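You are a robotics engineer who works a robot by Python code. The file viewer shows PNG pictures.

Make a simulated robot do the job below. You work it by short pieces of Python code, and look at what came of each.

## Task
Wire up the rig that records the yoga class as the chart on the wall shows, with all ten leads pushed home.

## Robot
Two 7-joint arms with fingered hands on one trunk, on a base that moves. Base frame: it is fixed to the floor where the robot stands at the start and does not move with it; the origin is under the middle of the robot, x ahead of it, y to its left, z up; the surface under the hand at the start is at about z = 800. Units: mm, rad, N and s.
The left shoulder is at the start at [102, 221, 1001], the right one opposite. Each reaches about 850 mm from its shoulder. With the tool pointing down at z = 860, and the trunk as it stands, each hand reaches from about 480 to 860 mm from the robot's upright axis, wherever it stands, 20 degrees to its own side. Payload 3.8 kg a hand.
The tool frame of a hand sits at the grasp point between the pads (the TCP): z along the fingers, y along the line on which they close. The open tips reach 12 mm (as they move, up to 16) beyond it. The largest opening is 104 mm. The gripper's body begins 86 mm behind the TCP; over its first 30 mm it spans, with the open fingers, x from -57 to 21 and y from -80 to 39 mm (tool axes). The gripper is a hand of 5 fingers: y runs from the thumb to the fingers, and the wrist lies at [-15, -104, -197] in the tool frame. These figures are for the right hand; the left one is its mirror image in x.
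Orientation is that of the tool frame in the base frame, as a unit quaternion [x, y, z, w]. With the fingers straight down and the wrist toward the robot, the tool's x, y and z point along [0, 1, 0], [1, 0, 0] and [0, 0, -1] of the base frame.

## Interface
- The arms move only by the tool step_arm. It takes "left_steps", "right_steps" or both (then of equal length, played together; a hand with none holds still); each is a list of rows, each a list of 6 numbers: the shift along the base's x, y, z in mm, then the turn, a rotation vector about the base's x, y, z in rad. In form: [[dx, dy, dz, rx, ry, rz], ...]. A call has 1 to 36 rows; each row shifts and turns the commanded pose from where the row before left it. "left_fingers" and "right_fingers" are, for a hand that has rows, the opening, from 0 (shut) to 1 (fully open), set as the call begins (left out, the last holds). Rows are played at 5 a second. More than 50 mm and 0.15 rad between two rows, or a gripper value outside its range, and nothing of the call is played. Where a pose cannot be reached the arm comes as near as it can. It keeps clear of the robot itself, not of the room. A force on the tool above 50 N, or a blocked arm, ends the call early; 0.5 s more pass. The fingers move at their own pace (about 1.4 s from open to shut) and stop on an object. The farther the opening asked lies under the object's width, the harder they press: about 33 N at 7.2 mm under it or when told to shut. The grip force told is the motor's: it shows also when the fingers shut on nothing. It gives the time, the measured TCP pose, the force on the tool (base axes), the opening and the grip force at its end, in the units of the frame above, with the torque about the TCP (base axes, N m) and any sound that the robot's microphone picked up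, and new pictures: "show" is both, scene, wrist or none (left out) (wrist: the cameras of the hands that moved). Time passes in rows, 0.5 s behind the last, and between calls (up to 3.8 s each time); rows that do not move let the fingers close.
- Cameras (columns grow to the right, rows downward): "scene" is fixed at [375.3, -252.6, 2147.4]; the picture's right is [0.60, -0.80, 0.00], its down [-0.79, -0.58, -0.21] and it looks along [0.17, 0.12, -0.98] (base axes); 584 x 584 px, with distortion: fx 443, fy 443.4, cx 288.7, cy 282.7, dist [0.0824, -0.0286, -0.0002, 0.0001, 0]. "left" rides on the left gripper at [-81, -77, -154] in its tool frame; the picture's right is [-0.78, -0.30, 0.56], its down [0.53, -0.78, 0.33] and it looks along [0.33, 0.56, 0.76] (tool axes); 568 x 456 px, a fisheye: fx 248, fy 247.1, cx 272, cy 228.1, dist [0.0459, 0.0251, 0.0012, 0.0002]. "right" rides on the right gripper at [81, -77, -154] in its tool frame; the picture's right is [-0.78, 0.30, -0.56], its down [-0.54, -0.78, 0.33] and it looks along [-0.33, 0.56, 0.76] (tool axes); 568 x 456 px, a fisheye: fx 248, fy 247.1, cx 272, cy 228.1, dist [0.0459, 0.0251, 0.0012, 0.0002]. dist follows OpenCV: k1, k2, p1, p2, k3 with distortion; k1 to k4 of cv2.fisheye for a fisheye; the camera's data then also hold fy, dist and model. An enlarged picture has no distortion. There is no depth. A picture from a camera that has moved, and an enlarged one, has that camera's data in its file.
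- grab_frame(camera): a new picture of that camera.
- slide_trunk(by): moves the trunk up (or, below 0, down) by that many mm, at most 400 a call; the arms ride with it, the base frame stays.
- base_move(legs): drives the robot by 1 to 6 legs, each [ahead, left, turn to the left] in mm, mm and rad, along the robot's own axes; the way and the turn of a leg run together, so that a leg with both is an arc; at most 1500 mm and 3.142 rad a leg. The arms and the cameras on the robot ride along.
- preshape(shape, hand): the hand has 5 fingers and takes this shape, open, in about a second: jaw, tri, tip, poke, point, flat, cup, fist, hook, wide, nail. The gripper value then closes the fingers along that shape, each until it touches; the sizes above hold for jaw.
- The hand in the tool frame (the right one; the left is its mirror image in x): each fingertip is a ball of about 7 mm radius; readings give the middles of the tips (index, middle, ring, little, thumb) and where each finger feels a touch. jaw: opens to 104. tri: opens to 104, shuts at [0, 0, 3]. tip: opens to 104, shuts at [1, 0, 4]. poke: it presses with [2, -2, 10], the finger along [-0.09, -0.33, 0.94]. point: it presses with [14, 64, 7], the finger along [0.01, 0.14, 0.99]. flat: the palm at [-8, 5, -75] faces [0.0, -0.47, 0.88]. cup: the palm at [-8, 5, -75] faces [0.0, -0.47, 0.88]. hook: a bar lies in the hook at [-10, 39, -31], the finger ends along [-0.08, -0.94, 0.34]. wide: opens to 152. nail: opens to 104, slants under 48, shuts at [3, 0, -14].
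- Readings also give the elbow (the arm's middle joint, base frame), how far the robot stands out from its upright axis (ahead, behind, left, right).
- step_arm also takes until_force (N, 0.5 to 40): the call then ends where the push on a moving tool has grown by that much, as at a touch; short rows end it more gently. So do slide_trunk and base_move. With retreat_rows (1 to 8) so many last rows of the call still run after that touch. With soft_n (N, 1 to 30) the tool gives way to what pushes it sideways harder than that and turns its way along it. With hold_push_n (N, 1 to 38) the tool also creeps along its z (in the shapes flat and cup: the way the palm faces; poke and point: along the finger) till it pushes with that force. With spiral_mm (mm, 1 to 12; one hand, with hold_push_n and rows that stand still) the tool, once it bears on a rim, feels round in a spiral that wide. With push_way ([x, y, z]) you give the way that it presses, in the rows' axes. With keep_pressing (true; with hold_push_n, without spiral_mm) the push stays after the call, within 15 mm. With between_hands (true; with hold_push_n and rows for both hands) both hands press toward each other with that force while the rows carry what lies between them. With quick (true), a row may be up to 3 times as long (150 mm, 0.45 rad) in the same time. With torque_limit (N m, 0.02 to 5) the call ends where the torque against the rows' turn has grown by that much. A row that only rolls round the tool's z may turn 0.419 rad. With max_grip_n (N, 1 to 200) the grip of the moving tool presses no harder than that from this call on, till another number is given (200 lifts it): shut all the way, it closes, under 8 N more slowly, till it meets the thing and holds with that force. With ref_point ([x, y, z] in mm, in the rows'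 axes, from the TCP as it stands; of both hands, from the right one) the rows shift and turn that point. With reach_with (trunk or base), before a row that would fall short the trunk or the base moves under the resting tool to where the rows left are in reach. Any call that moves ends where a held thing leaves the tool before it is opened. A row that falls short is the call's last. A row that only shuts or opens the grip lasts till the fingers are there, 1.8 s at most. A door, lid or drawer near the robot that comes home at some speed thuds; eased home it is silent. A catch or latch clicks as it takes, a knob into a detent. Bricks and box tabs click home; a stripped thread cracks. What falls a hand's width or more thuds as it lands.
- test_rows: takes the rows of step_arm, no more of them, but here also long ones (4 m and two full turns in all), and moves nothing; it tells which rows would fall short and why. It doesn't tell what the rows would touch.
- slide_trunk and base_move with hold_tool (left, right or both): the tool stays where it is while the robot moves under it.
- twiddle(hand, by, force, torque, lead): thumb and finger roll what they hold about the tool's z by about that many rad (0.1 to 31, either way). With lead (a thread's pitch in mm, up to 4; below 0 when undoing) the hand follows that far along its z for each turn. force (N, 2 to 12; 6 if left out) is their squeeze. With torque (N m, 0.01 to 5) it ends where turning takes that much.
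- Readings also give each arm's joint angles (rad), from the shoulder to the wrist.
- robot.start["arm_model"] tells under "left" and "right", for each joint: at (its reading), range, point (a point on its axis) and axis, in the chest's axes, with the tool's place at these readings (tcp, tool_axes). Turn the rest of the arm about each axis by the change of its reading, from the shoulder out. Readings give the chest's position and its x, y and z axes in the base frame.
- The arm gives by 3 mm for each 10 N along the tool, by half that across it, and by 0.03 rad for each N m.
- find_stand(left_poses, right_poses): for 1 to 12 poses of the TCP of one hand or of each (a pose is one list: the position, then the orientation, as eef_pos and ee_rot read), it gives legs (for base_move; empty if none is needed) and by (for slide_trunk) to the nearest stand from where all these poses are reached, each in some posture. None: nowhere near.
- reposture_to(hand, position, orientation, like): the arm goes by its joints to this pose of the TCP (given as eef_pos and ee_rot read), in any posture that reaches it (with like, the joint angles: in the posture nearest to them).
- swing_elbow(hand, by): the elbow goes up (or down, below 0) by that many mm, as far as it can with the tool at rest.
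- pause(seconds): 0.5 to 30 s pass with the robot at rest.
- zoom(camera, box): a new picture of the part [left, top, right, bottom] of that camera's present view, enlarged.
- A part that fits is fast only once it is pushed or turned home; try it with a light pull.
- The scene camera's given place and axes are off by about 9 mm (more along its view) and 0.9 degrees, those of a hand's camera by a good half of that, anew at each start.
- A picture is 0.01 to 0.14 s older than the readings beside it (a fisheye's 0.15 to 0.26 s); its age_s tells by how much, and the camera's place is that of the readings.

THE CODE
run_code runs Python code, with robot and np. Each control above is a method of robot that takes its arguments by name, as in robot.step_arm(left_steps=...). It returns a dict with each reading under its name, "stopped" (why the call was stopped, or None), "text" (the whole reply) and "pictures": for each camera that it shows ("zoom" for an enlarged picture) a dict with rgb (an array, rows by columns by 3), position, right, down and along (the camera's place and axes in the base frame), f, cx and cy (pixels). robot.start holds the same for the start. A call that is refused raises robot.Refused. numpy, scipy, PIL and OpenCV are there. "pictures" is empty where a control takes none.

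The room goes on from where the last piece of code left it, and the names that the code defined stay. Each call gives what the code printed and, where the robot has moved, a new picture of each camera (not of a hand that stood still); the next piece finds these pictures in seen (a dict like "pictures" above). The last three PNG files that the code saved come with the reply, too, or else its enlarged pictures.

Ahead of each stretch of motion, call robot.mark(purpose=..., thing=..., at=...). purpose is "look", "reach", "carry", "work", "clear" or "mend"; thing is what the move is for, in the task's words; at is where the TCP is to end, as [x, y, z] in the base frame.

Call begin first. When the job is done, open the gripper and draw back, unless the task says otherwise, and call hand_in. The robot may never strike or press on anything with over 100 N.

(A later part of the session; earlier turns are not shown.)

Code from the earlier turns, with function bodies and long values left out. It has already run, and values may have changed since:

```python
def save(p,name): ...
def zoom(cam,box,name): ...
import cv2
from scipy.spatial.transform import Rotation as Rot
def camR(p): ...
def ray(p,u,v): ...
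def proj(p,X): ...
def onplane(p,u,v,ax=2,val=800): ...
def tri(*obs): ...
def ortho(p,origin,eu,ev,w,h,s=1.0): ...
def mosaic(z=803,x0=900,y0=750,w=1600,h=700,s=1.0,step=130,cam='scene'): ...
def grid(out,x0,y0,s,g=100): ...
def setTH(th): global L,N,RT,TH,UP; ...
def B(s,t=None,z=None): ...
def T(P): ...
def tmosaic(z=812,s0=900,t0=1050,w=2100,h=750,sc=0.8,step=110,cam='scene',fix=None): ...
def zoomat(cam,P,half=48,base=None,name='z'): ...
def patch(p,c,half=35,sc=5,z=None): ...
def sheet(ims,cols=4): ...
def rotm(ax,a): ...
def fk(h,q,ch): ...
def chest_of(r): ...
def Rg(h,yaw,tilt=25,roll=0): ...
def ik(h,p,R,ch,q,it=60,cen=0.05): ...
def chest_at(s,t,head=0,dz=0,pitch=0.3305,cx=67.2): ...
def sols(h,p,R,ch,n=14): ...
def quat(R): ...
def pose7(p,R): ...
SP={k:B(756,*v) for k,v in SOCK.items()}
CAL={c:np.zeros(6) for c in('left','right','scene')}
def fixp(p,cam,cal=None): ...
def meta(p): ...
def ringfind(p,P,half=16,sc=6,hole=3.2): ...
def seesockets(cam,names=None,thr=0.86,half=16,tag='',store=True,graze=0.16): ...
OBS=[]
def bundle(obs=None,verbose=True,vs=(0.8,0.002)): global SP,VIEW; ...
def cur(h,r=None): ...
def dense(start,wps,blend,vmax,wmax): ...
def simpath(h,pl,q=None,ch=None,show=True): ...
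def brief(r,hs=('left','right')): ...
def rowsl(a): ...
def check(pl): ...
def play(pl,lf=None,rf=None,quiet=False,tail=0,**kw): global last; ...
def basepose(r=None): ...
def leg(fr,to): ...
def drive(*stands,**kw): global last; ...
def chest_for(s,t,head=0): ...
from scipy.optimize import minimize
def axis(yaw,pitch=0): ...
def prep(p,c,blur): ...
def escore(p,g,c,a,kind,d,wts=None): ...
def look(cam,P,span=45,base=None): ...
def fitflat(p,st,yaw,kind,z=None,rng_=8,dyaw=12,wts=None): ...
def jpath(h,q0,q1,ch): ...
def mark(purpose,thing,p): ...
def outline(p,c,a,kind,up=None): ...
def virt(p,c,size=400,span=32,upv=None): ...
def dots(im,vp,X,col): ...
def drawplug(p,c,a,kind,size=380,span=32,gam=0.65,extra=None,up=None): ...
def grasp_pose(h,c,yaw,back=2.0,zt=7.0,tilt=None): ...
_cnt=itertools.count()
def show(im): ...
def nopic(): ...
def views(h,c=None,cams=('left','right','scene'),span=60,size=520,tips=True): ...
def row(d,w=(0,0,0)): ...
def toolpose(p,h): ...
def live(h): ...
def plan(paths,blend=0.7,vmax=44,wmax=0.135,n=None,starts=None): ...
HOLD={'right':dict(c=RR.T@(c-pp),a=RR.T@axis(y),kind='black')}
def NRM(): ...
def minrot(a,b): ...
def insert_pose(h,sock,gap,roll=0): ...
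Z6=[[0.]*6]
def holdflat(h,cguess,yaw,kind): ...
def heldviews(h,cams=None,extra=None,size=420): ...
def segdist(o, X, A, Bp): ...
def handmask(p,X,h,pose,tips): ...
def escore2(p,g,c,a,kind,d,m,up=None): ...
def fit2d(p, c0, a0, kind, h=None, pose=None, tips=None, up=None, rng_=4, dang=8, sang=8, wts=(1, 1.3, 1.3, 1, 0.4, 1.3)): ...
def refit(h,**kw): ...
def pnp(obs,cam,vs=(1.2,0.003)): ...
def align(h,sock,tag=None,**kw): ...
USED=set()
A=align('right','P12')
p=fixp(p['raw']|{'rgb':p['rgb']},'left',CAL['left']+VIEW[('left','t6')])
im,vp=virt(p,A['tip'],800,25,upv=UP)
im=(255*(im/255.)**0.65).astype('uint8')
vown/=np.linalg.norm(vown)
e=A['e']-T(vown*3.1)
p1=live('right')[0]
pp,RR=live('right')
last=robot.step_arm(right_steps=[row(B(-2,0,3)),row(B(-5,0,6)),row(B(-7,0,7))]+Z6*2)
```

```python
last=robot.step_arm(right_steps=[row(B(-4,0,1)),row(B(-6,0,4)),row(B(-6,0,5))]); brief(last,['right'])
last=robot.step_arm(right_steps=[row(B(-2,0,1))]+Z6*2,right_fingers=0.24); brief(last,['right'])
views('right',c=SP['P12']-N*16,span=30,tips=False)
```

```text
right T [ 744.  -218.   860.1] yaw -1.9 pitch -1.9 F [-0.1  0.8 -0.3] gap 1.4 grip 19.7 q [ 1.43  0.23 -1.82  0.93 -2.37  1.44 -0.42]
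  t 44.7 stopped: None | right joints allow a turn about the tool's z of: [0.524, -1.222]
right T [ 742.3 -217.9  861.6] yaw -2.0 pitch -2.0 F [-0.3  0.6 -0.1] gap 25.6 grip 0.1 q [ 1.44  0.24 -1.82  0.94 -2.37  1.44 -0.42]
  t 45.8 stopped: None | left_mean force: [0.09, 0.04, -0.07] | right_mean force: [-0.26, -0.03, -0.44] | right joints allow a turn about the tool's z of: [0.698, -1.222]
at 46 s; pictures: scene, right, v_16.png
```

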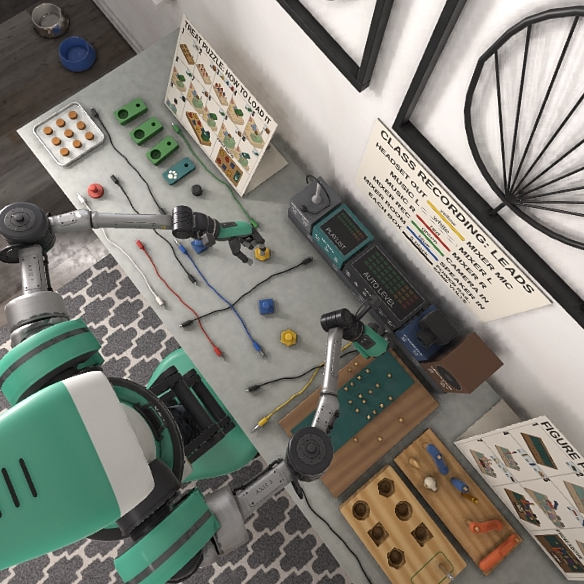

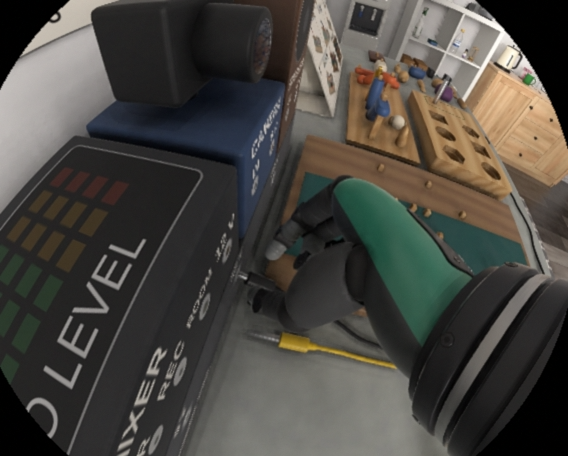

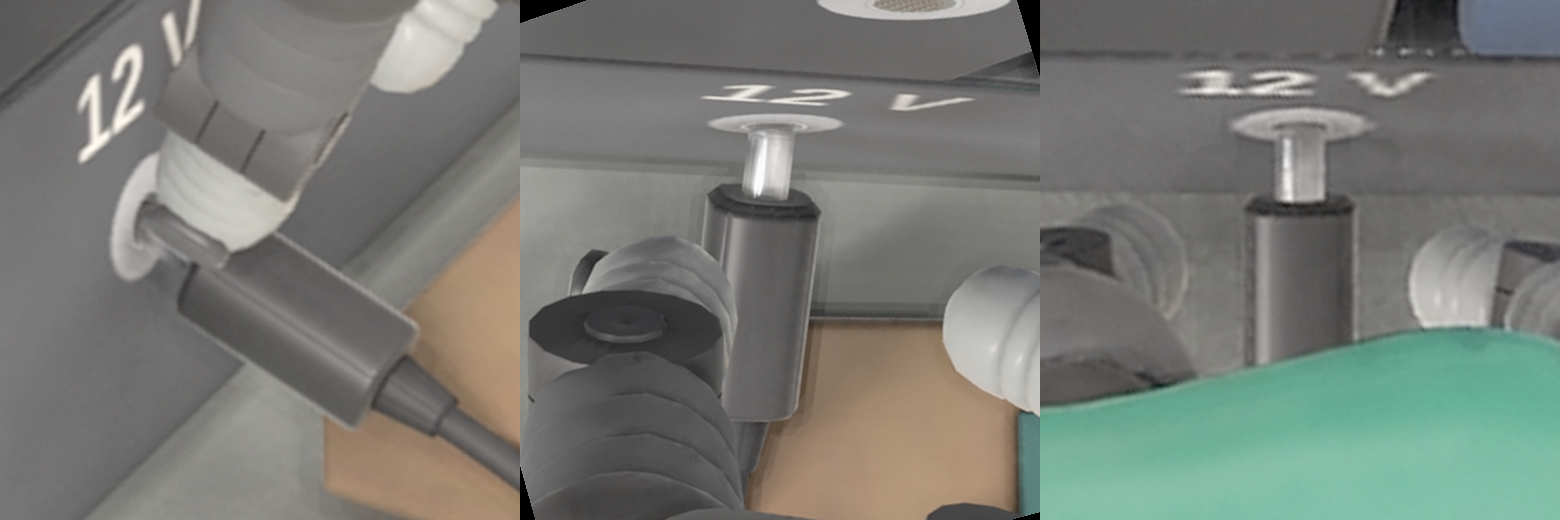

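```python
print(last['left_fingertips'],last['left_finger_gap'])
last=robot.preshape(shape='nail',hand='left'); brief(last,['left']); print(last['left_fingertips'])
print(robot.test_rows(left_steps=Z6)['text'])
pp,RR=live('left'); ims=[]
for cam in('left','scene'):
    p=look(cam,pp,span=70); im,vp=virt(p,pp+RR@[0,0,-20],600,70,upv=RR[:,2]); ims.append((255*(im/255.)**0.65).astype('uint8'))
show(sheet(ims,2))
```

```text
[[-1.1, 18.4, 4.5], [9.1, -3.8, -46.8], [25.1, -7.1, -54.6], [35.9, -8.0, -61.9], [-0.2, -21.4, 3.0]] 25.6
left T [582.8 160.4 972.1] yaw -89.7 pitch 9.8 F [ 1.2 -0.1 -0.3] gap 103.9 grip 0.1 q [ 1.29  1.31 -1.46  1.92 -1.54  0.45 -2.41]
  t 46.7 stopped: None | 
[[-0.1, 58.9, 1.5], [9.1, -3.8, -46.8], [25.1, -7.1, -54.6], [35.9, -8.0, -61.9], [-0.1, -58.2, 1.9]]
every row is in reach
left fingertips at the last pose, as now bent (base frame): [[662.0, -9.0, 971.0], [611.0, 45.0, 1002.0], [612.0, 63.0, 997.0], [615.0, 75.0, 995.0], [548.0, 21.0, 971.0]]
at 47 s; pictures: scene, left, v_17.png
```

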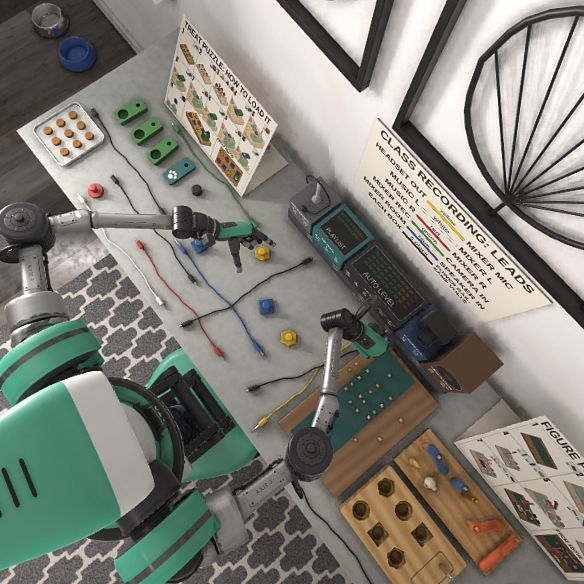

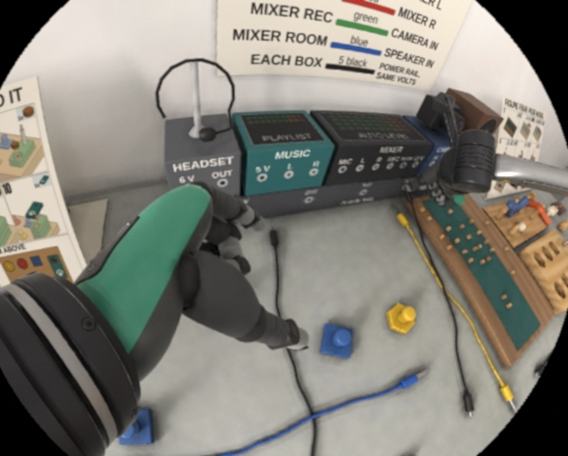

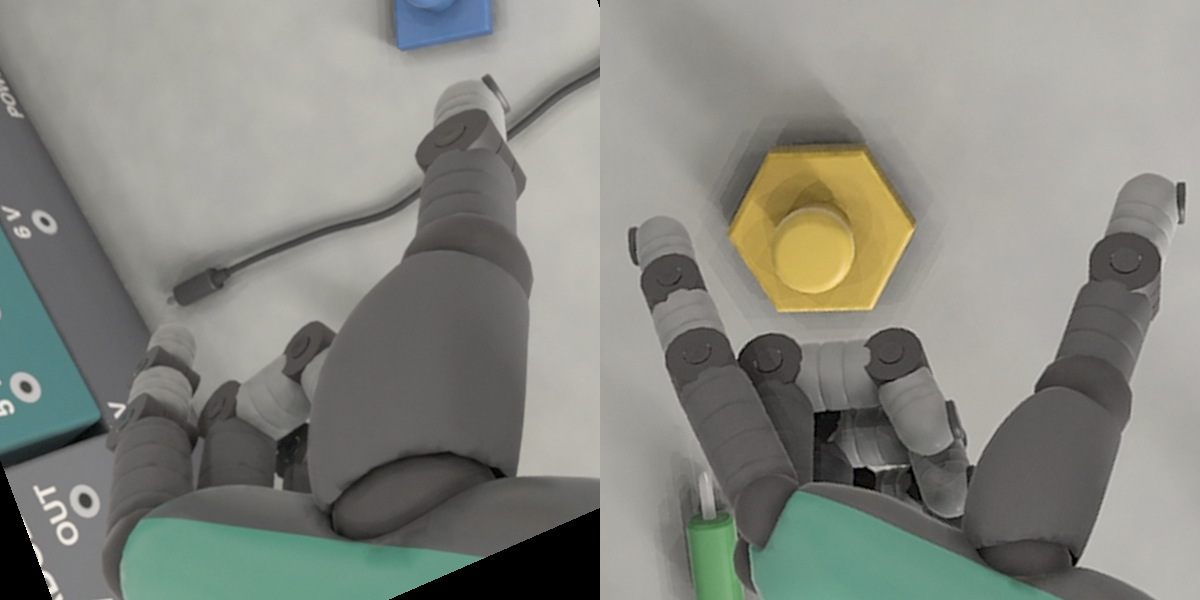

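```python
def sideview(h='left',cam='scene',span=45,size=700):
    pp,RR=live(h); p=look(cam,pp+RR@[0,0,-15],span=span)
    im,ok=ortho(p,pp+RR@np.array([0,span,-15-span*1.1]),-RR[:,1],RR[:,2],size,int(size*0.9),size/(2*span)); im=(255*(im/255.)**0.65).astype('uint8'); k=size/(2*span)
    for y in range(-40,41,10): im[::7,int((span-y)*k)]=(255,0,255); cv2.putText(im,str(y),(int((span-y)*k)+2,12),0,0.4,(255,255,0),1)
    for z in range(-60,15,10): v=int((z+15+span*1.1)*k); im[min(v,im.shape[0]-1),::7]=(255,0,255); cv2.putText(im,str(z),(2,v-2),0,0.4,(255,255,0),1)
    return im
ims=[]
for o in(0.22,0.12):
    last=robot.step_arm(left_steps=Z6,left_fingers=o); print(o,last['left_finger_gap'],last['left_fingertips']); ims.append(sideview())
show(sheet(ims,2))
```

```text
0.22 21.4 [[-2.8, 17.1, -14.2], [9.0, -4.1, -48.1], [24.3, -7.3, -55.6], [35.9, -8.0, -61.9], [-1.6, -17.8, -15.1]]
0.12 12.0 [[-3.5, 13.6, -13.1], [9.0, -4.1, -48.1], [25.9, -7.2, -53.9], [36.2, -8.0, -61.9], [-2.6, -14.2, -15.0]]
at 50 s; pictures: scene, left, v_18.png
```

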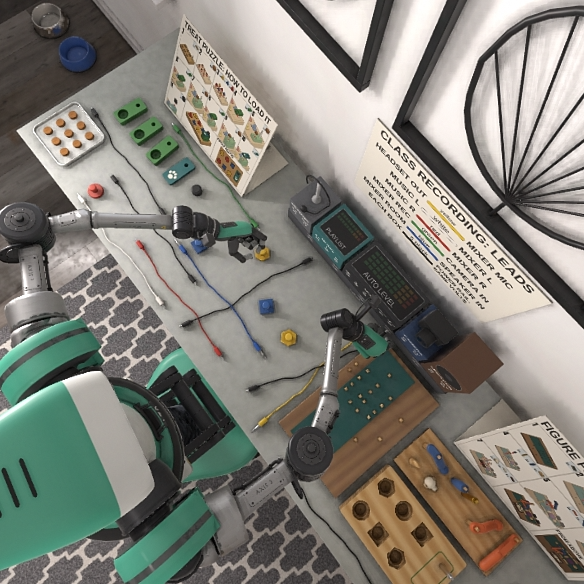

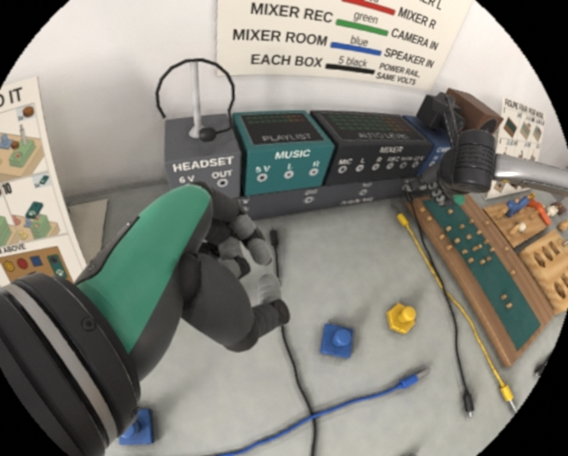

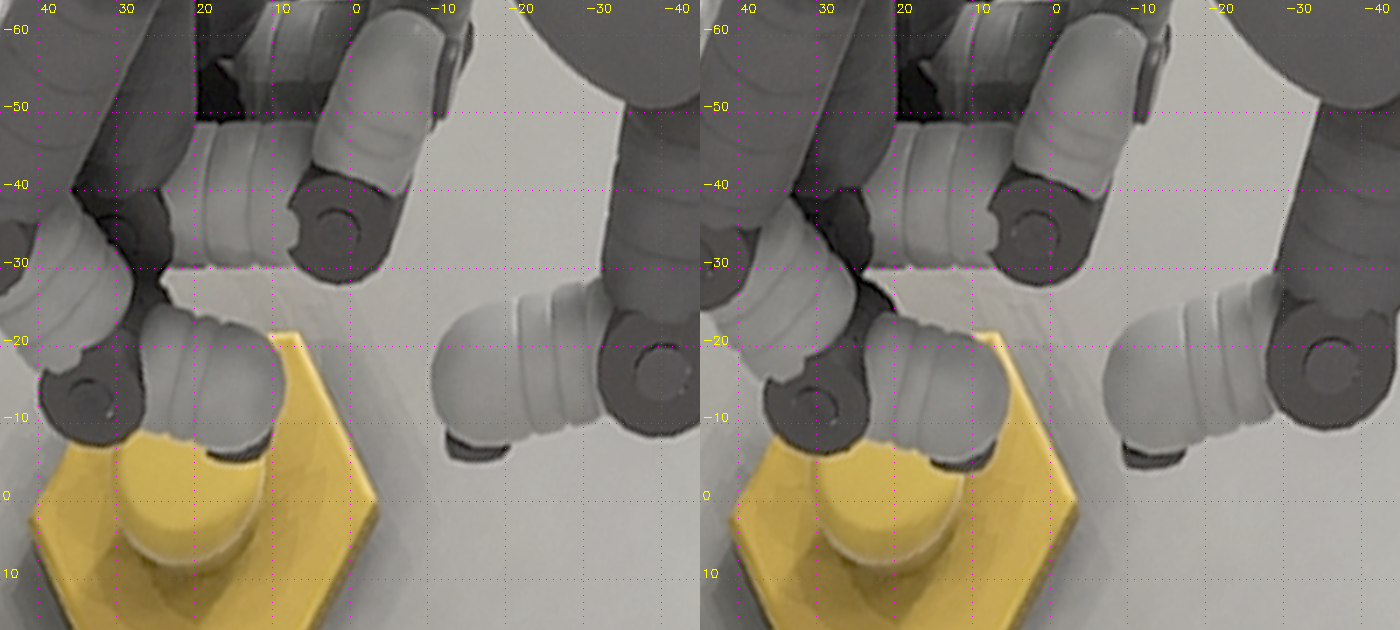

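```python
def corrected_look(cam,P,span=45,names=None):
    n0=len(OBS); near=names or sorted([k for k in SP if k not in USED],key=lambda k:np.linalg.norm(SP[k]-P))[:8]
    p=look(cam,P,span)
    if p is None: return None
    if cam=='scene': return p
    g,_=seesockets(cam,names=near,half=24,tag='c%d'%next(_cnt),graze=0.08,thr=0.84); obs=OBS[n0:]; del OBS[n0:]
    dv,rms=pnp(obs,cam) if len(obs)>=2 else (np.zeros(6),0)
    q=fixp(p['raw']|{'rgb':p['rgb']},cam,CAL[cam]+dv); q['raw']=p['raw']; q['nr']=len(obs); q['dv']=dv; return q
def fit3d(ps,c0,yaw,pitch,kind,hands=(),wts=(1,1.3,1.3,1,0.4,0)):
    poses={h:(live(h),last[h+'_fingertips']) for h in hands}
    def P(x): return c0+B(x[:3]),axis(yaw+x[3],pitch+x[4])
    def masks(x):
        out=[]
        for p in ps:
            X,Nn,lab=outline(p,*P(x),kind); m=np.array(wts,float)[lab]
            for h,(po,ti) in poses.items(): m=m*handmask(p,X,h,po,ti)
            out.append(m)
        return out
    x=np.zeros(5)
    for bl,d,st in((1.0,1.4,1.5),(0.6,0.9,0.8),(0.3,0.5,0.4)):
        gs=[prep(p,c0,bl) for p in ps]; ms=masks(x)
        o=minimize(lambda x:-sum(escore2(p,g,*P(x),kind,d,m) for p,g,m in zip(ps,gs,ms)),x,method='Nelder-Mead',options=dict(initial_simplex=np.r_[[x],x+st*np.diag([1,1,1,3,3])],xatol=0.03,fatol=0.01,maxfev=900)); x=o.x
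    c,a=P(x); return c,yaw+x[3],pitch+x[4],[drawplug(p,c,a,kind,size=480,span=28) for p in ps]
USED={'P12'}
c0=SP['P12']-axis(0,18)*21
ps=[corrected_look(c,c0,36) for c in('left','right','scene')]; print([p.get('nr') for p in ps],[p.get('dv') for p in ps])
c,y,pt,ims=fit3d(ps,c0,0,18,'black',['right']); print(T(c),y,pt,'tip-sock',T(c+axis(y,pt)*22-SP['P12']))
show(sheet(ims,3))
```

```text
[6, 8, None] [array([-0.07, -0.18, -0.09, -0.  , -0.  ,  0.  ]), array([-0.19, -0.37,  1.06,  0.  ,  0.  ,  0.  ]), None]
[ 748.06 -220.39  826.84] -0.09321280108178623 20.14427128636612 tip-sock [ 0.52 -0.08  0.13]
at 50 s; pictures: v_21.png
```

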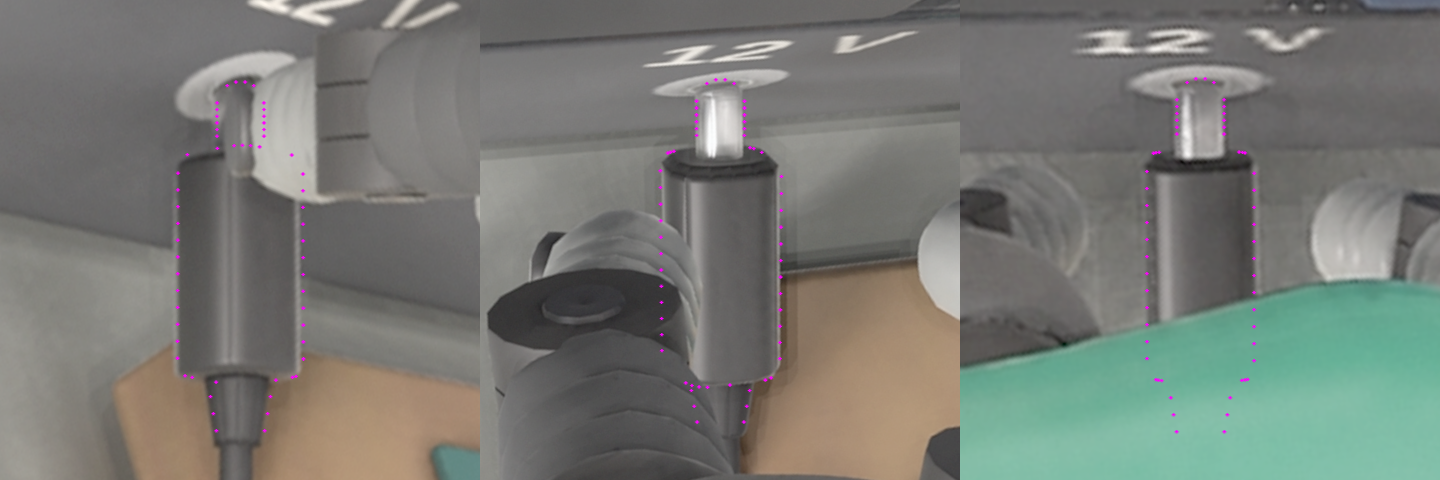

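```python
def mosaic_plane(cam,origin,eu,ev,w,h,sc=1.5,step=70,store=None):
    W,H=int(w*sc),int(h*sc); out=np.zeros((H,W,3),'uint8'); base=fixp(robot.grab_frame(camera=cam)['pictures'][cam],cam)
    im,ok=ortho(base,origin,eu,ev,W,H,sc); out[ok]=im[ok]; return out
pL=fixp(robot.start['pictures']['left'],'left'); pR=fixp(robot.start['pictures']['right'],'right'); pS=fixp(robot.start['pictures']['scene'],'scene')
zL=look('left',B(800,-60,960),span=330); 
im,ok=ortho(zL,B(767.4,300,1120),-L,-UP,1600,680,2.0)
for z in range(800,1120,20): im[int((1120-z)*2)-1,::8]=(255,0,255); cv2.putText(im,str(z),(2,int((1120-z)*2)-3),0,0.4,(255,255,0),1)
for t in range(-450,300,50): im[::8,int((300-t)*2)]=(255,0,255); cv2.putText(im,str(t),(int((300-t)*2)+2,12),0,0.4,(255,255,0),1)
b=fixp(robot.grab_frame(camera='left')['pictures']['left'],'left'); im2,ok2=ortho(b,B(767.4,300,1120),-L,-UP,1600,680,2.0); im[~ok]=im2[~ok]
print(T(b['position']))
show(im)
zs=fixp(robot.zoom(camera='scene',box=[280,165,510,395])['pictures']['zoom'],'scene'); save(zs,'zs.png')
zl=fixp(robot.zoom(camera='left',box=[150,30,330,210])['pictures']['zoom'],'left'); save(zl,'zl.png')
```

```text
[ 508.04  205.71 1142.05]
at 50 s; pictures: v_22.png, zs.png, zl.png
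```

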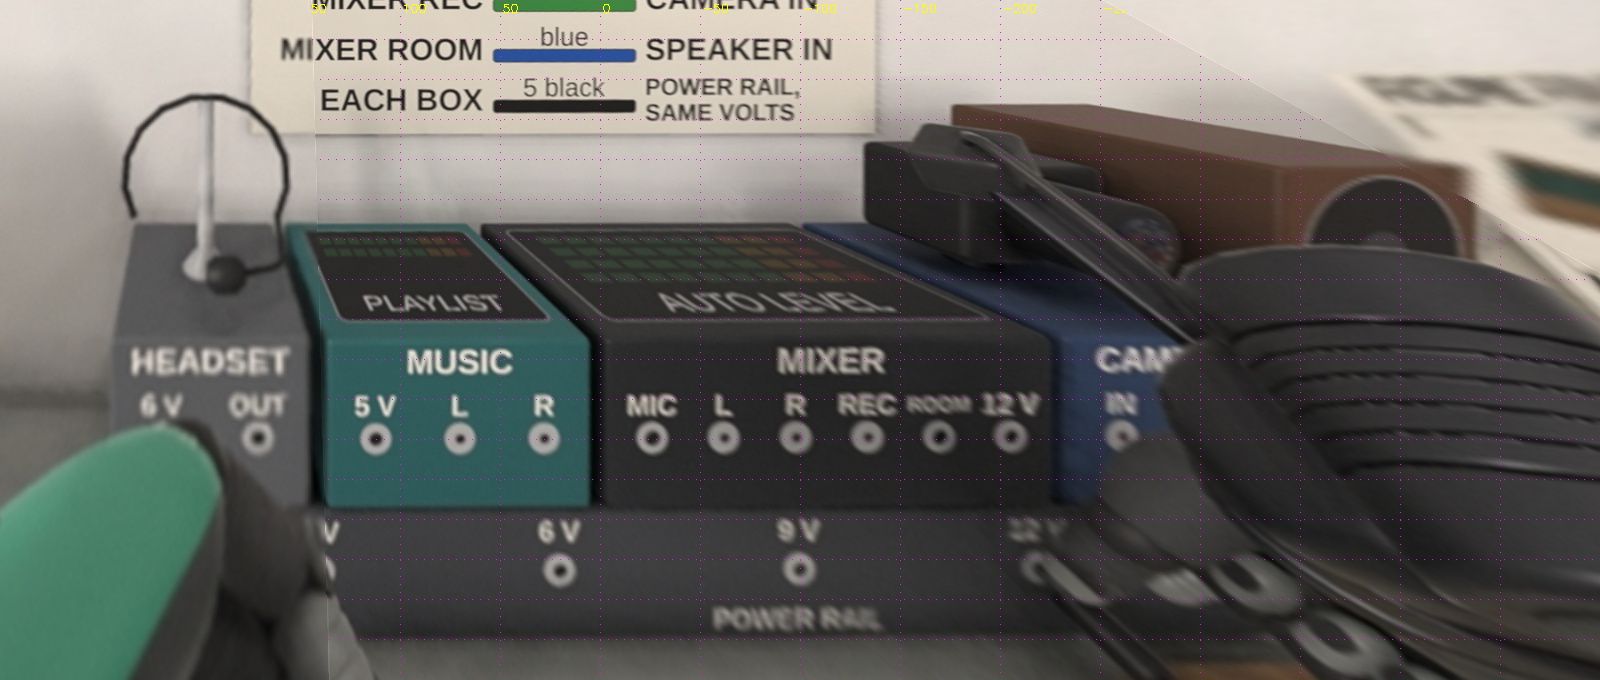

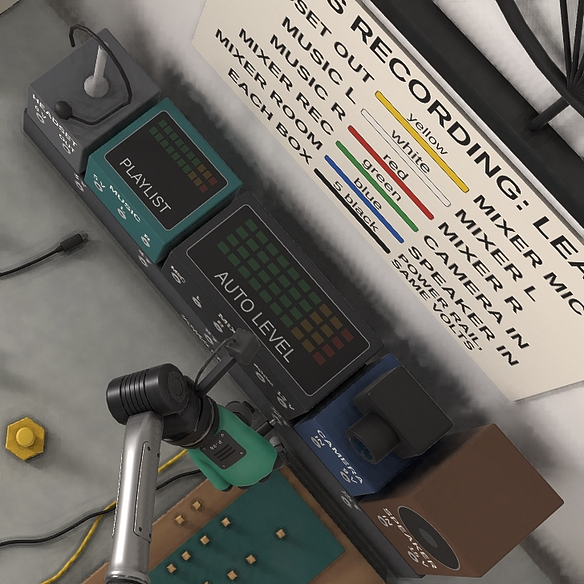

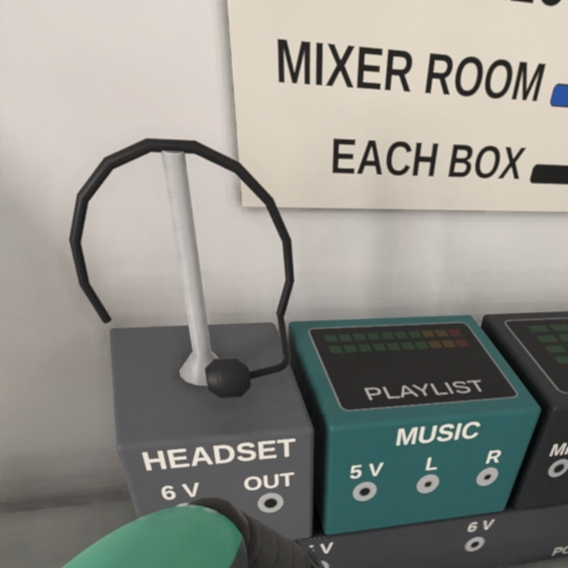

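```python
TIPM=dict(right=np.array([0.5,-0.3,3.2]),left=np.array([-0.5,-0.3,3.2]))
def truepose(h,near=None):
    pp,RR=live(h); raw=robot.grab_frame(camera=h)['pictures'][h]; q=corrected_look(h,pp if near is None else near)
    A=fixp(raw,h); Rd=camR(q)@camR(A).T; return q['position']+Rd@(pp-A['position']),Rd@RR,q['nr']
cP,aP=c.copy(),axis(y,pt)
tp,tR,nr=truepose('right'); print(T(tp),T(live('right')[0]),nr)
Rn=Rg('right',0,40); pn=cP+2*aP-Rn@TIPM['right']
mark('mend','black lead at the power rail 12 V',pn)
pl=plan({'right':[(pn+B(-1,0,14),Rn,8),(pn,Rn,4)]},starts={'right':(tp,tR)},blend=0.5); play(pl,tail=2); print(T(pn),last['right_fingertips'])
tp,tR,nr=truepose('right'); print(T(tp),T(live('right')[0]),nr,'ball mid - plug point',T(tp+tR@TIPM['right']-cP-2*aP))
views('right',c=cP,span=30)
```

```text
[ 742.52 -218.27  861.74] [ 742.22 -217.34  862.39] 8
right T [ 745.5 -219.   829.9] yaw 0.0 pitch 7.7 F [-0.2  0.1 -0.5] gap 25.9 grip 0.0 q [ 1.37  0.26 -1.89  0.99 -2.53  1.34 -0.2 ]
  t 52.6 stopped: None | left_mean force: [0.14, -0.05, -0.21] | right_mean force: [-0.05, -0.18, -0.29] | right joints allow a turn about the tool's z of: [4.712, -0.873]
[ 747.5  -220.69  829.65] [[0.2, 19.8, 4.1], [-9.0, -2.7, -46.5], [-25.4, -6.6, -55.9], [-36.3, -8.8, -61.4], [0.3, -21.7, 3.9]]
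[ 745.67 -220.49  829.44] [ 746.29 -220.61  830.  ] 8 ball mid - plug point [-1.85  0.21 -0.23]
at 53 s; pictures: scene, right, v_25.png
```

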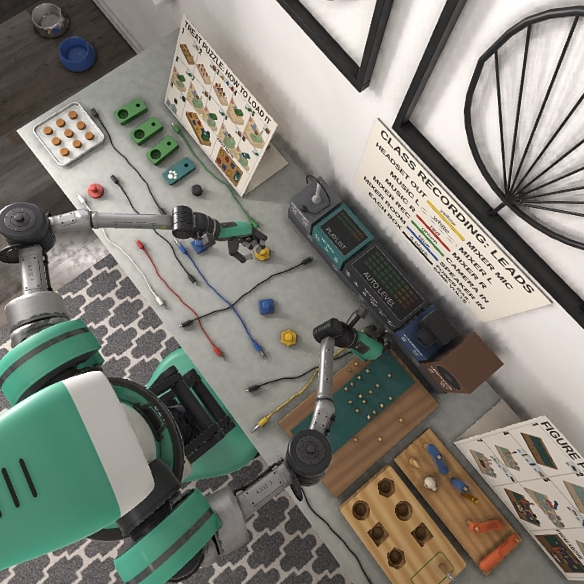

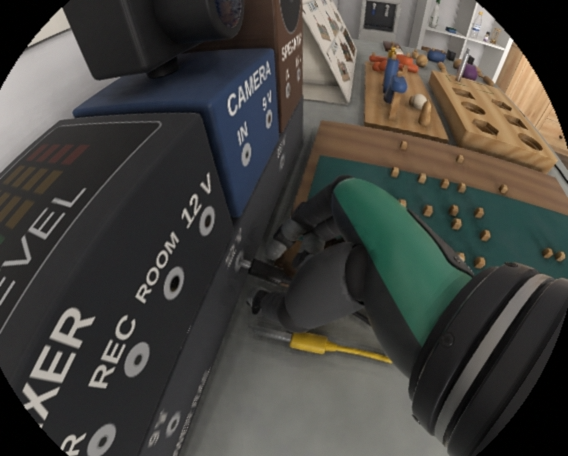

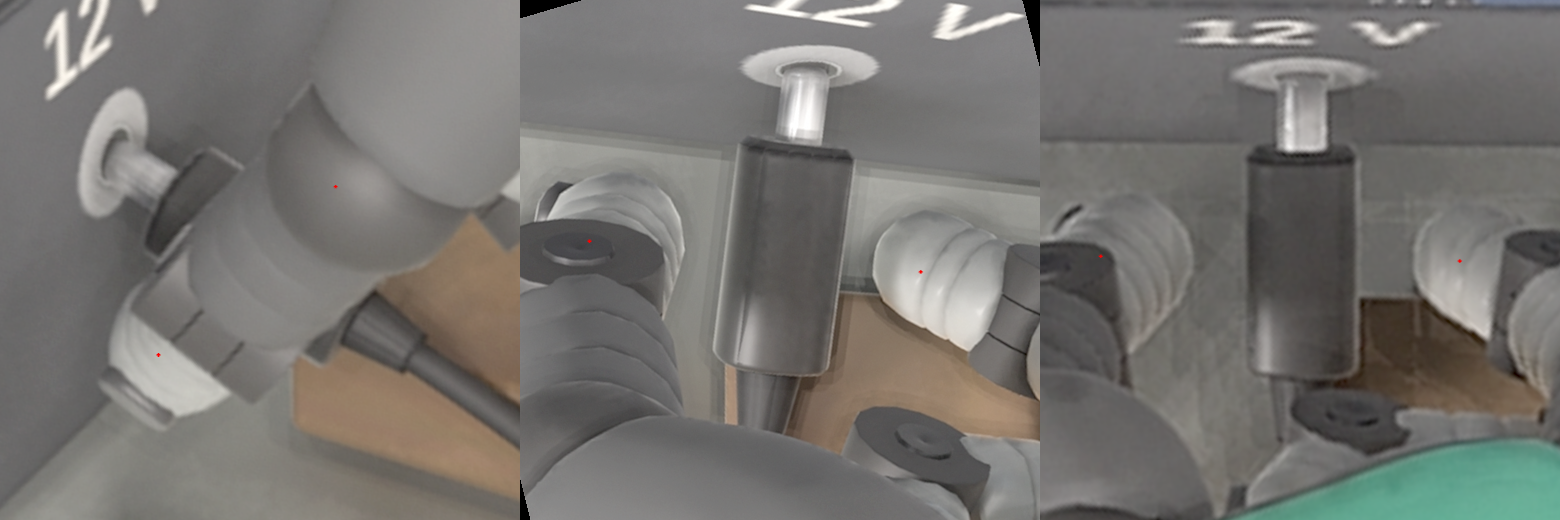

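```python
last=robot.step_arm(right_steps=Z6*3,right_fingers=0,max_grip_n=30); brief(last,['right']); print(last['right_fingertips'])
ps=[corrected_look(c_,cP,36) for c_ in('left','right','scene')]
c,y,pt,ims=fit3d(ps,cP,0,20,'black',['right']); print(T(c),y,pt,'tip-sock',T(c+axis(y,pt)*22-SP['P12']))
tp,tR,nr=truepose('right'); print(T(tp),'in hand',tR.T@(c-tp),tR.T@axis(y,pt))
show(sheet(ims,3))
```

```text
right T [ 745.6 -218.5  829.8] yaw 0.0 pitch 7.7 F [-0.6  1.2  0. ] gap 7.1 grip 29.8 q [ 1.37  0.26 -1.89  0.99 -2.53  1.34 -0.2 ]
  t 54.4 stopped: None | left_mean force: [-0.02, -0.02, -0.23] | right_mean force: [0.12, 0.56, 0.14] | right_touch: [[1.5, 7.4, 4.3], -, -, -, [-0.2, -5.9, 1.6]] | right joints allow a turn about the tool's z of: [4.712, -0.873]
[[1.0, 9.4, 3.9], [-8.3, -2.9, -54.5], [-25.1, -6.7, -62.4], [-36.3, -8.7, -67.7], [0.3, -9.8, 2.0]]
[ 747.73 -221.37  826.1 ] 3.373494837418088 22.258601885081696 tip-sock [-0.14  0.16  0.15]
[ 745.97 -220.    829.63] in hand [-0.89  1.38  3.84] [ 0.95 -0.05  0.3 ]
at 54 s; pictures: scene, right, v_29.png
```

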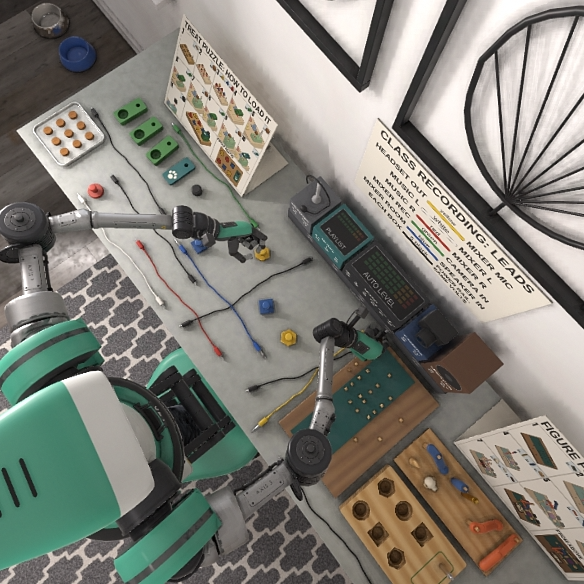

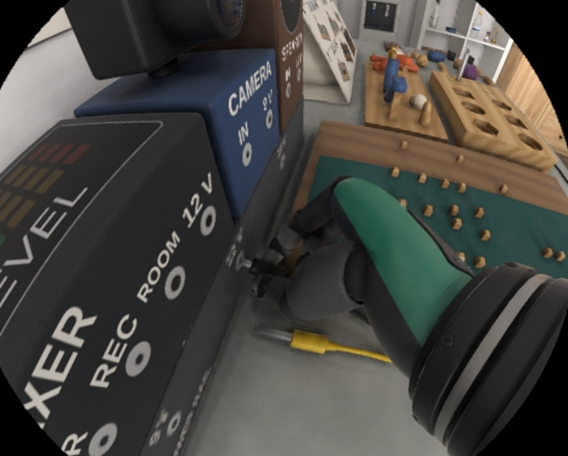

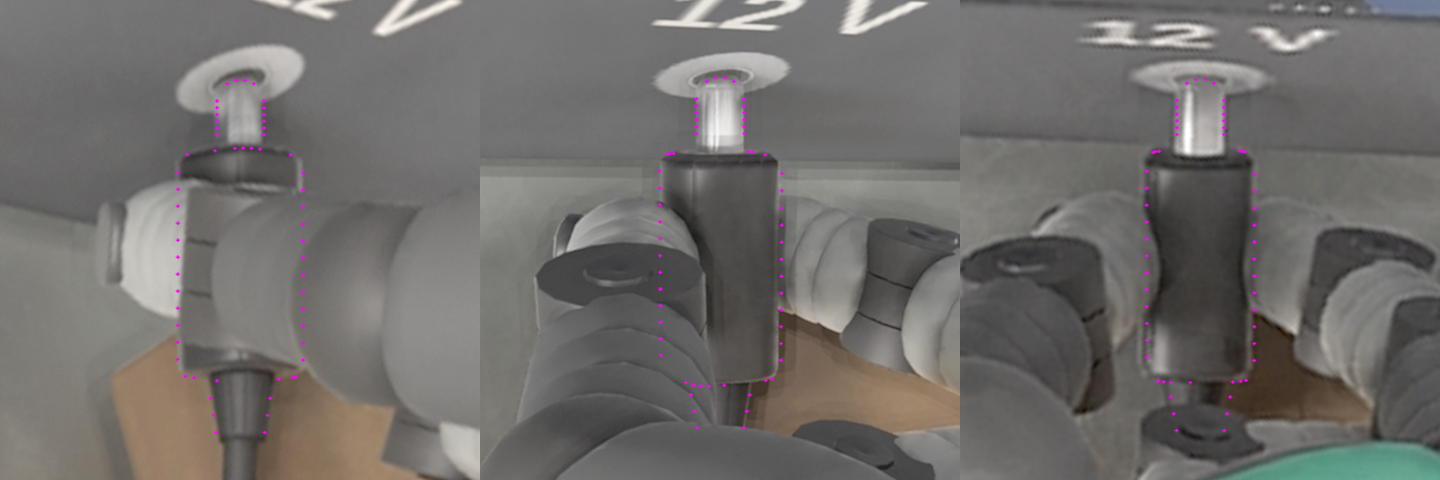

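```python
a=axis(y,pt); tip=c+a*22; Rr=minrot(a,NRM()); tgt=SP['P12']-NRM()*0.8
HOLD['right']=dict(c=tR.T@(c-tp),a=tR.T@a,kind='black',up=tR.T@Rr.T@UP)
wps=[]
for f in(0.25,0.5,0.75,1.0):
    Rf=Rot.from_rotvec(Rot.from_matrix(Rr).as_rotvec()*f).as_matrix(); wps.append((tip+(tgt-tip)*min(1,2*f)+Rf@(tp-tip),Rf@tR))
mark('work','push black lead into the power rail 12 V',wps[-1][0]+N*10)
pl=plan({'right':wps},starts={'right':(tp,tR)},blend=0.4,wmax=0.07); simpath('right',pl['right']); print(check(pl)['text'][:40])
play(pl,tail=2); print(last['right_fingertips'])
cP=tgt-NRM()*22
ps=[corrected_look(c_,cP,36) for c_ in('left','right','scene')]; print([p.get('nr') for p in ps])
c,y,pt,ims=fit3d(ps,cP,0,0,'black',['right']); print(T(c),y,pt,'tip-sock',T(c+axis(y,pt)*22-SP['P12']))
show(sheet(ims,3))
```

```text
right sim err 0.0 margin,row,joint (0.36, 0, 5) q [ 1.4  -0.02 -1.87  0.42 -2.12  1.39 -0.77] elbow [ 386. -217. 1126.]
every row is in reach
right fingertips a
right T [ 746.  -219.3  838.9] yaw -3.0 pitch -14.4 F [-1.2 -0.4 -0.3] gap 6.8 grip 30.5 q [ 1.37 -0.03 -1.77  0.38 -2.23  1.39 -0.8 ]
  t 56.7 stopped: None | left_mean force: [0.08, -0.09, 0.0] | right_mean force: [0.15, 0.47, -0.06] | right_touch: [[2.0, 6.6, 3.6], -, -, -, [0.0, -6.0, 1.8]] | right joints allow a turn about the tool's z of: [0.0, -2.793]
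[[1.0, 9.4, 3.9], [-7.9, -2.4, -58.2], [-24.1, -4.8, -66.3], [-36.8, -6.5, -70.9], [-0.7, -10.3, 2.0]]
[5, 0, None]
[ 746.09 -220.82  836.16] 1.7812846079255764 -1.64793609148075 tip-sock [-0.13  0.2   1.24]
at 57 s; pictures: scene, right, v_32.png
```

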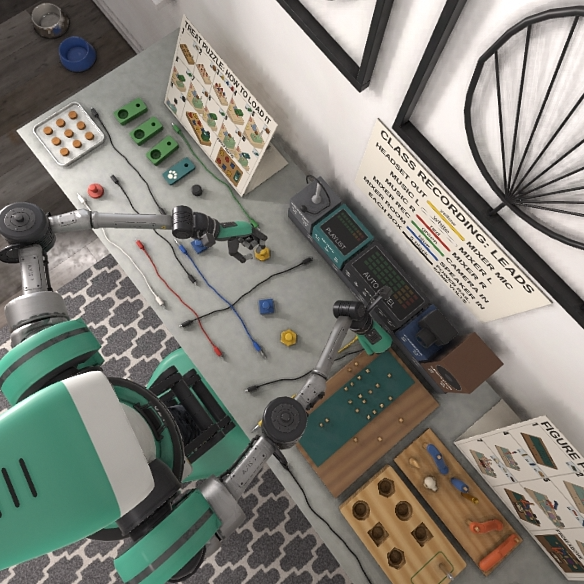

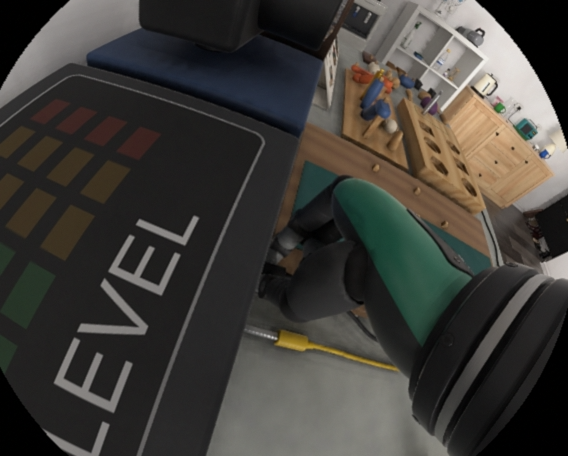

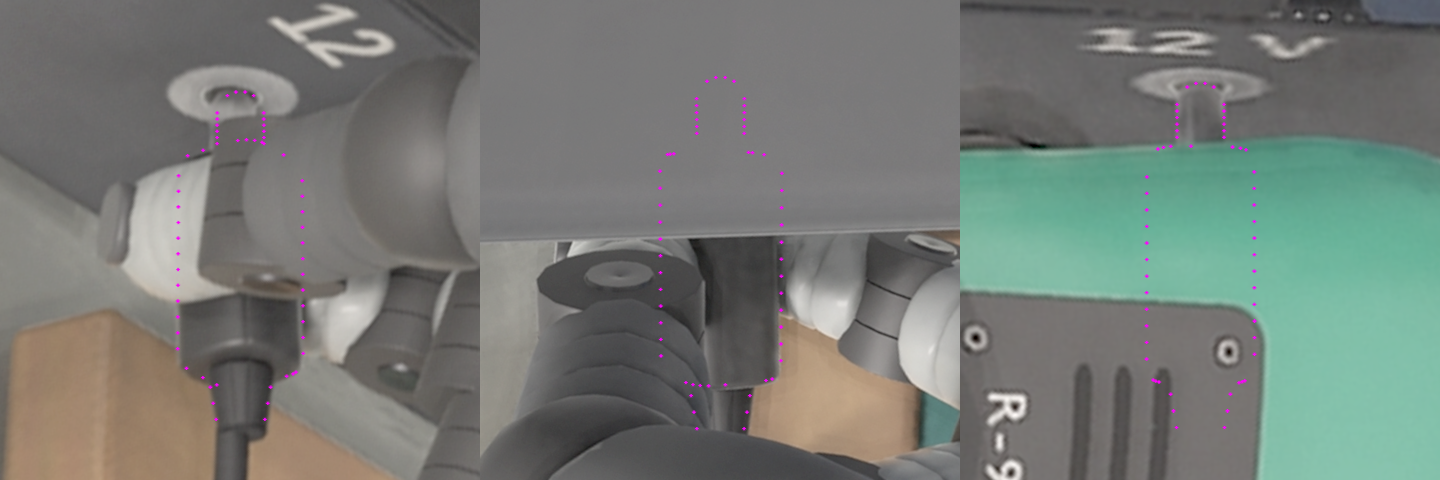

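```python
print(robot.test_rows(right_steps=[row(N*7)]*2)['text'][:200])
p1=cur('right')[0]
def F(h): return T(last.get(h+'_mean force',last[h+'_force']))
def extra(): 
    known=('left_','right_','time','trunk travel','robot x','stands out','chest ','right joints allow','left joints allow')
    return [l for l in last['text'].split('\n') if not l.startswith(known)]
for i in range(9):
    last=robot.step_arm(right_steps=[row(NRM()*1.6+(UP*-0.6 if i==0 else 0))]+Z6*2); print(i,T(cur('right')[0]-p1).round(1),F('right').round(1),last['right_finger_gap'],last['right_finger_force'],extra())
    if np.linalg.norm(F('right'))>11 or last['stopped']: break
views('right',c=SP['P12']-N*12,span=30,tips=False,cams=('left','scene'))
```

```text
right hand would fall short: row 1, 2 (row 1: the arm is stretched; short by 4.0 mm and 0.0 rad; the last pose is in reach with the trunk moved by -100.0 mm; with reach_with the robot looks for a plac
0 [0.2 0.5 0.2] [-2.1 -0.3  0.3] 6.8 29.4 []
1 [ 0.7 -0.  -0.2] [-3.5 -0.2 -0.1] 6.8 30.7 []
2 [ 1.1 -0.2 -0.5] [-3.7 -0.5 -0.4] 6.8 30.0 []
3 [ 1.  -0.  -0.5] [-4.4  1.1  0.5] 6.8 29.9 ['right hand out of reach, approached as far as the arm can: row 1 (row 1: the arm is stretched; short by 3.0 mm and 0.0 rad)']
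4 [ 1.  -0.  -0.5] [-4.4  0.6  0. ] 6.8 30.3 []
5 [ 1.   0.1 -0.5] [-4.4  0.5 -0.1] 6.8 29.6 []
6 [ 2.6 -0.4  0.2] [-5.4  1.3 -0.5] 6.8 30.2 []
7 [ 2.6 -0.4  0.2] [-5.2  1.6  0. ] 6.8 29.7 []
8 [ 2.6 -0.4  0.6] [-3.7  1.7 -1. ] 6.8 30.3 []
at 63 s; pictures: scene, v_33.png
```

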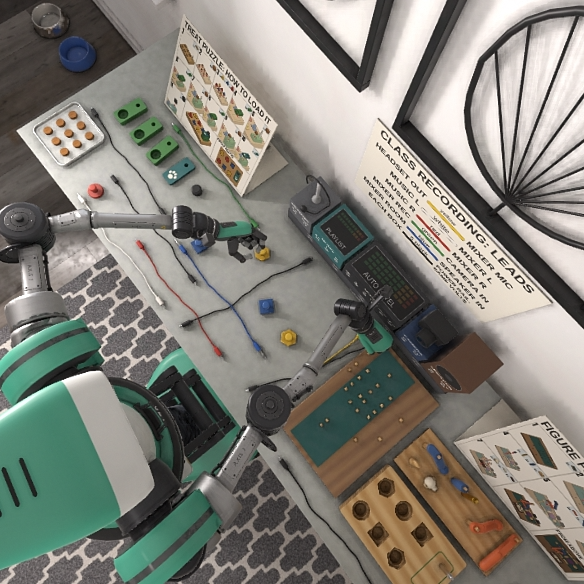

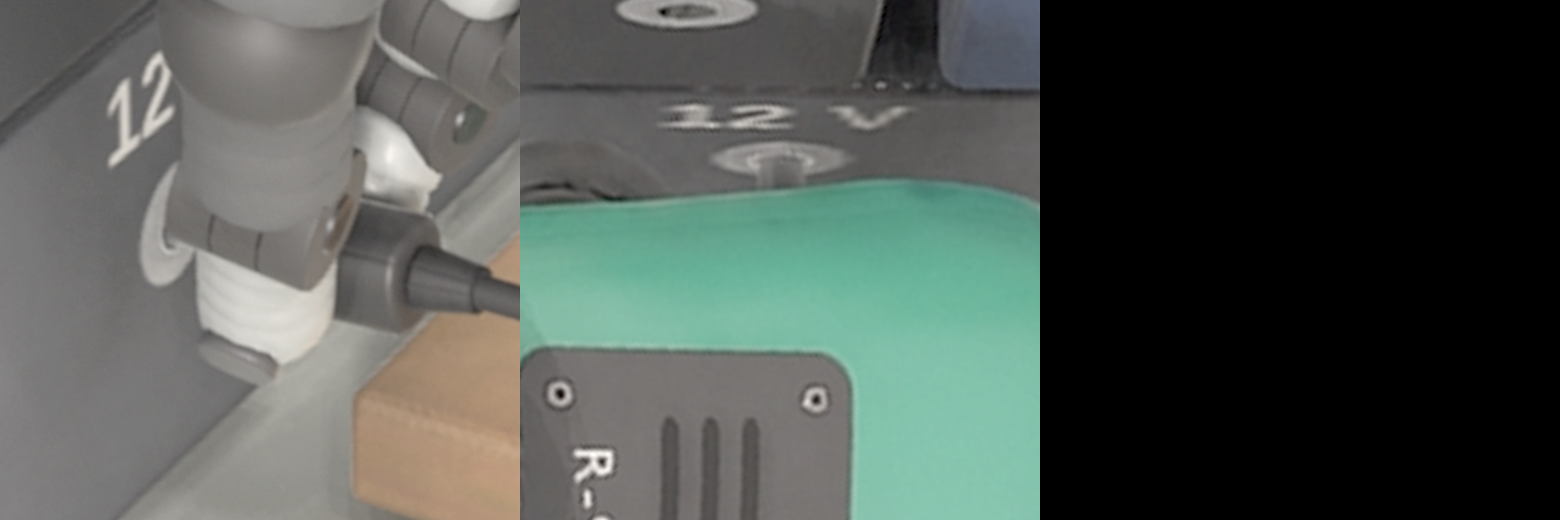

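```python
brief(last,['right'])
for d in(0,3,6,12,20): print(d,robot.test_rows(right_steps=[row(N*d)])['text'][:260].replace('\n',' | '))
pp,RR=cur('right'); print(T(pp),[T(x).round(1) for x in np.array(robot.test_rows(right_steps=Z6)['right fingertips at the last pose, as now bent (base frame)'])[[0,4]]],[T(pp+RR@np.array(x)).round(1) for x in np.array(last['right_fingertips'])[[0,4]]])
print(last['chest position'],last['trunk travel left (down, up)'])
nopic()
```

```text
right T [ 748.5 -219.7  839.5] yaw -2.9 pitch -14.7 F [-3.5  2.2 -1.5] gap 6.8 grip 30.3 q [ 1.34 -0.17 -1.73  0.1  -2.24  1.31 -0.91]
  t 62.6 stopped: None | left_mean force: [-0.55, 0.26, 0.23] | right_mean force: [-3.17, 2.64, -0.96] | right_touch: [[1.0, 7.2, 3.3], -, -, -, [1.0, -6.1, 3.2]] | right joints allow a turn about the tool's z of: [0.0, 0.0]
0 every row is in reach | right fingertips at the last pose, as now bent (base frame): [[668.0, -416.0, 837.0], [646.0, -395.0, 893.0], [629.0, -387.0, 895.0], [617.0, -382.0, 896.0], [673.0, -395.0, 837.0]]
3 right hand would fall short: row 1 (row 1: joint 4 at its end (1 is at the shoulder); short by 5.0 mm and 0.0 rad; the last pose is in reach with the trunk moved by -100.0 mm; with reach_with the robot looks for a place from which the rows are in reach) | right 
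6 right hand would fall short: row 1 (row 1: joint 4 at its end (1 is at the shoulder); short by 8.0 mm and 0.0 rad; the last pose is in reach with the trunk moved by -100.0 mm; with reach_with the robot looks for a place from which the rows are in reach) | right 
12 right hand would fall short: row 1 (row 1: joint 4 at its end (1 is at the shoulder); short by 14.0 mm and 0.0 rad; the last pose is in reach with the trunk moved by -150.0 mm; with reach_with the robot looks for a place from which the rows are in reach) | right
20 right hand would fall short: row 1 (row 1: joint 4 at its end (1 is at the shoulder); short by 22.0 mm and 0.0 rad; the last pose is in reach with the trunk moved by -150.0 mm; with reach_with the robot looks for a place from which the rows are in reach) | right
[ 748.54 -219.66  839.5 ] [array([ 752.4, -230.6,  837. ]), array([ 751.8, -209.1,  837. ])] [array([ 750.2, -229.2,  836.2]), array([ 749. , -209.1,  836.6])]
[53.4, -46.6, 1214.7] [-281.0, 175.0]
at 63 s; pictures: scene
```

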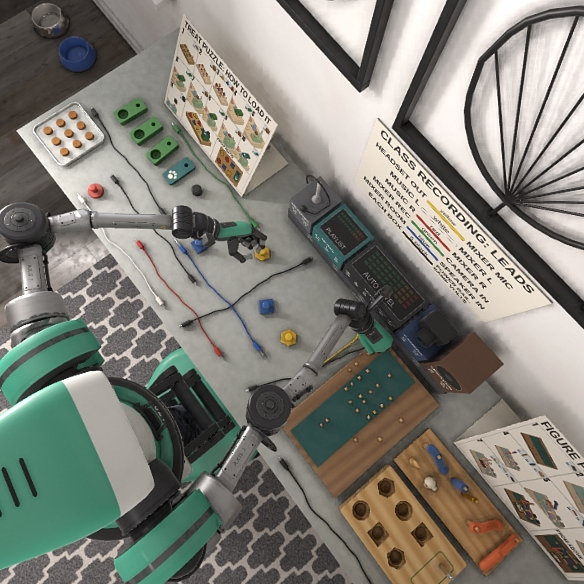

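```python
mark('mend','black lead at the power rail 12 V',cur('right')[0]-N*9)
last=robot.step_arm(right_steps=[row(-N*3),row(-N*4),row(-N*4)]+Z6*2); brief(last,['right'])
last=robot.slide_trunk(by=-80,hold_tool='both'); brief(last); print(last['chest position'],last['chest axes'],last['trunk travel left (down, up)'])
tp,tR=live('right'); cP=tp+tR@HOLD['right']['c']
ps=[corrected_look(c_,cP,36) for c_ in('left','right','scene')]; print([p.get('nr') for p in ps])
c,y,pt,ims=fit3d(ps,cP,0,0,'black',['right']); print(T(c),y,pt,'tip-sock',T(c+axis(y,pt)*22-SP['P12']),'pred',T(cP+tR@HOLD['right']['a']*22-SP['P12']))
show(sheet(ims,3))
```

```text
right T [ 746.4 -218.4  839.8] yaw -2.7 pitch -14.6 F [ 1.3  3.3 -0.5] gap 6.8 grip 30.0 q [ 1.33 -0.22 -1.73  0.02 -2.24  1.29 -0.94]
  t 63.3 stopped: None | right_touch: [[1.2, 7.2, 3.9], -, -, -, [1.7, -6.0, 3.0]] | right hand out of reach, approached as far as the arm can: row 3 (row 3: joint 4 at its end (1 is at the shoulder); short by 6.0 mm and 0.0 rad) | right joints allow a turn about the tool's z of: [0.0, 0.0]
left T [584.  161.8 973.6] yaw -89.7 pitch 9.8 F [-0.5 -0.7  0.3] gap 12.5 grip 0.1 q [ 1.3   1.32 -1.46  1.93 -1.54  0.46 -2.41]
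right T [ 747.6 -218.1  837.7] yaw -3.0 pitch -14.6 F [-1.7  3.  -0.3] gap 6.8 grip 30.0 q [ 1.34 -0.21 -1.72  0.04 -2.25  1.3  -0.93]
  t 64.0 stopped: None | right_touch: [[1.0, 7.2, 3.7], -, -, -, [1.6, -5.9, 3.3]] | right hand out of reach, approached as far as the arm can: row 1
[54.7, -46.6, 1212.7] [[0.9636, -0.2536, -0.0848], [0.2544, 0.9671, -0.0006], [0.0821, -0.021, 0.9964]] [-278.0, 178.0]
[5, 0, None]
[ 749.19 -219.71  835.62] -3.2706551296518755 0.8544261841033567 tip-sock [ 2.96 -0.63  1.67] pred [0.73 0.13 0.01]
at 64 s; pictures: scene, v_37.png
```

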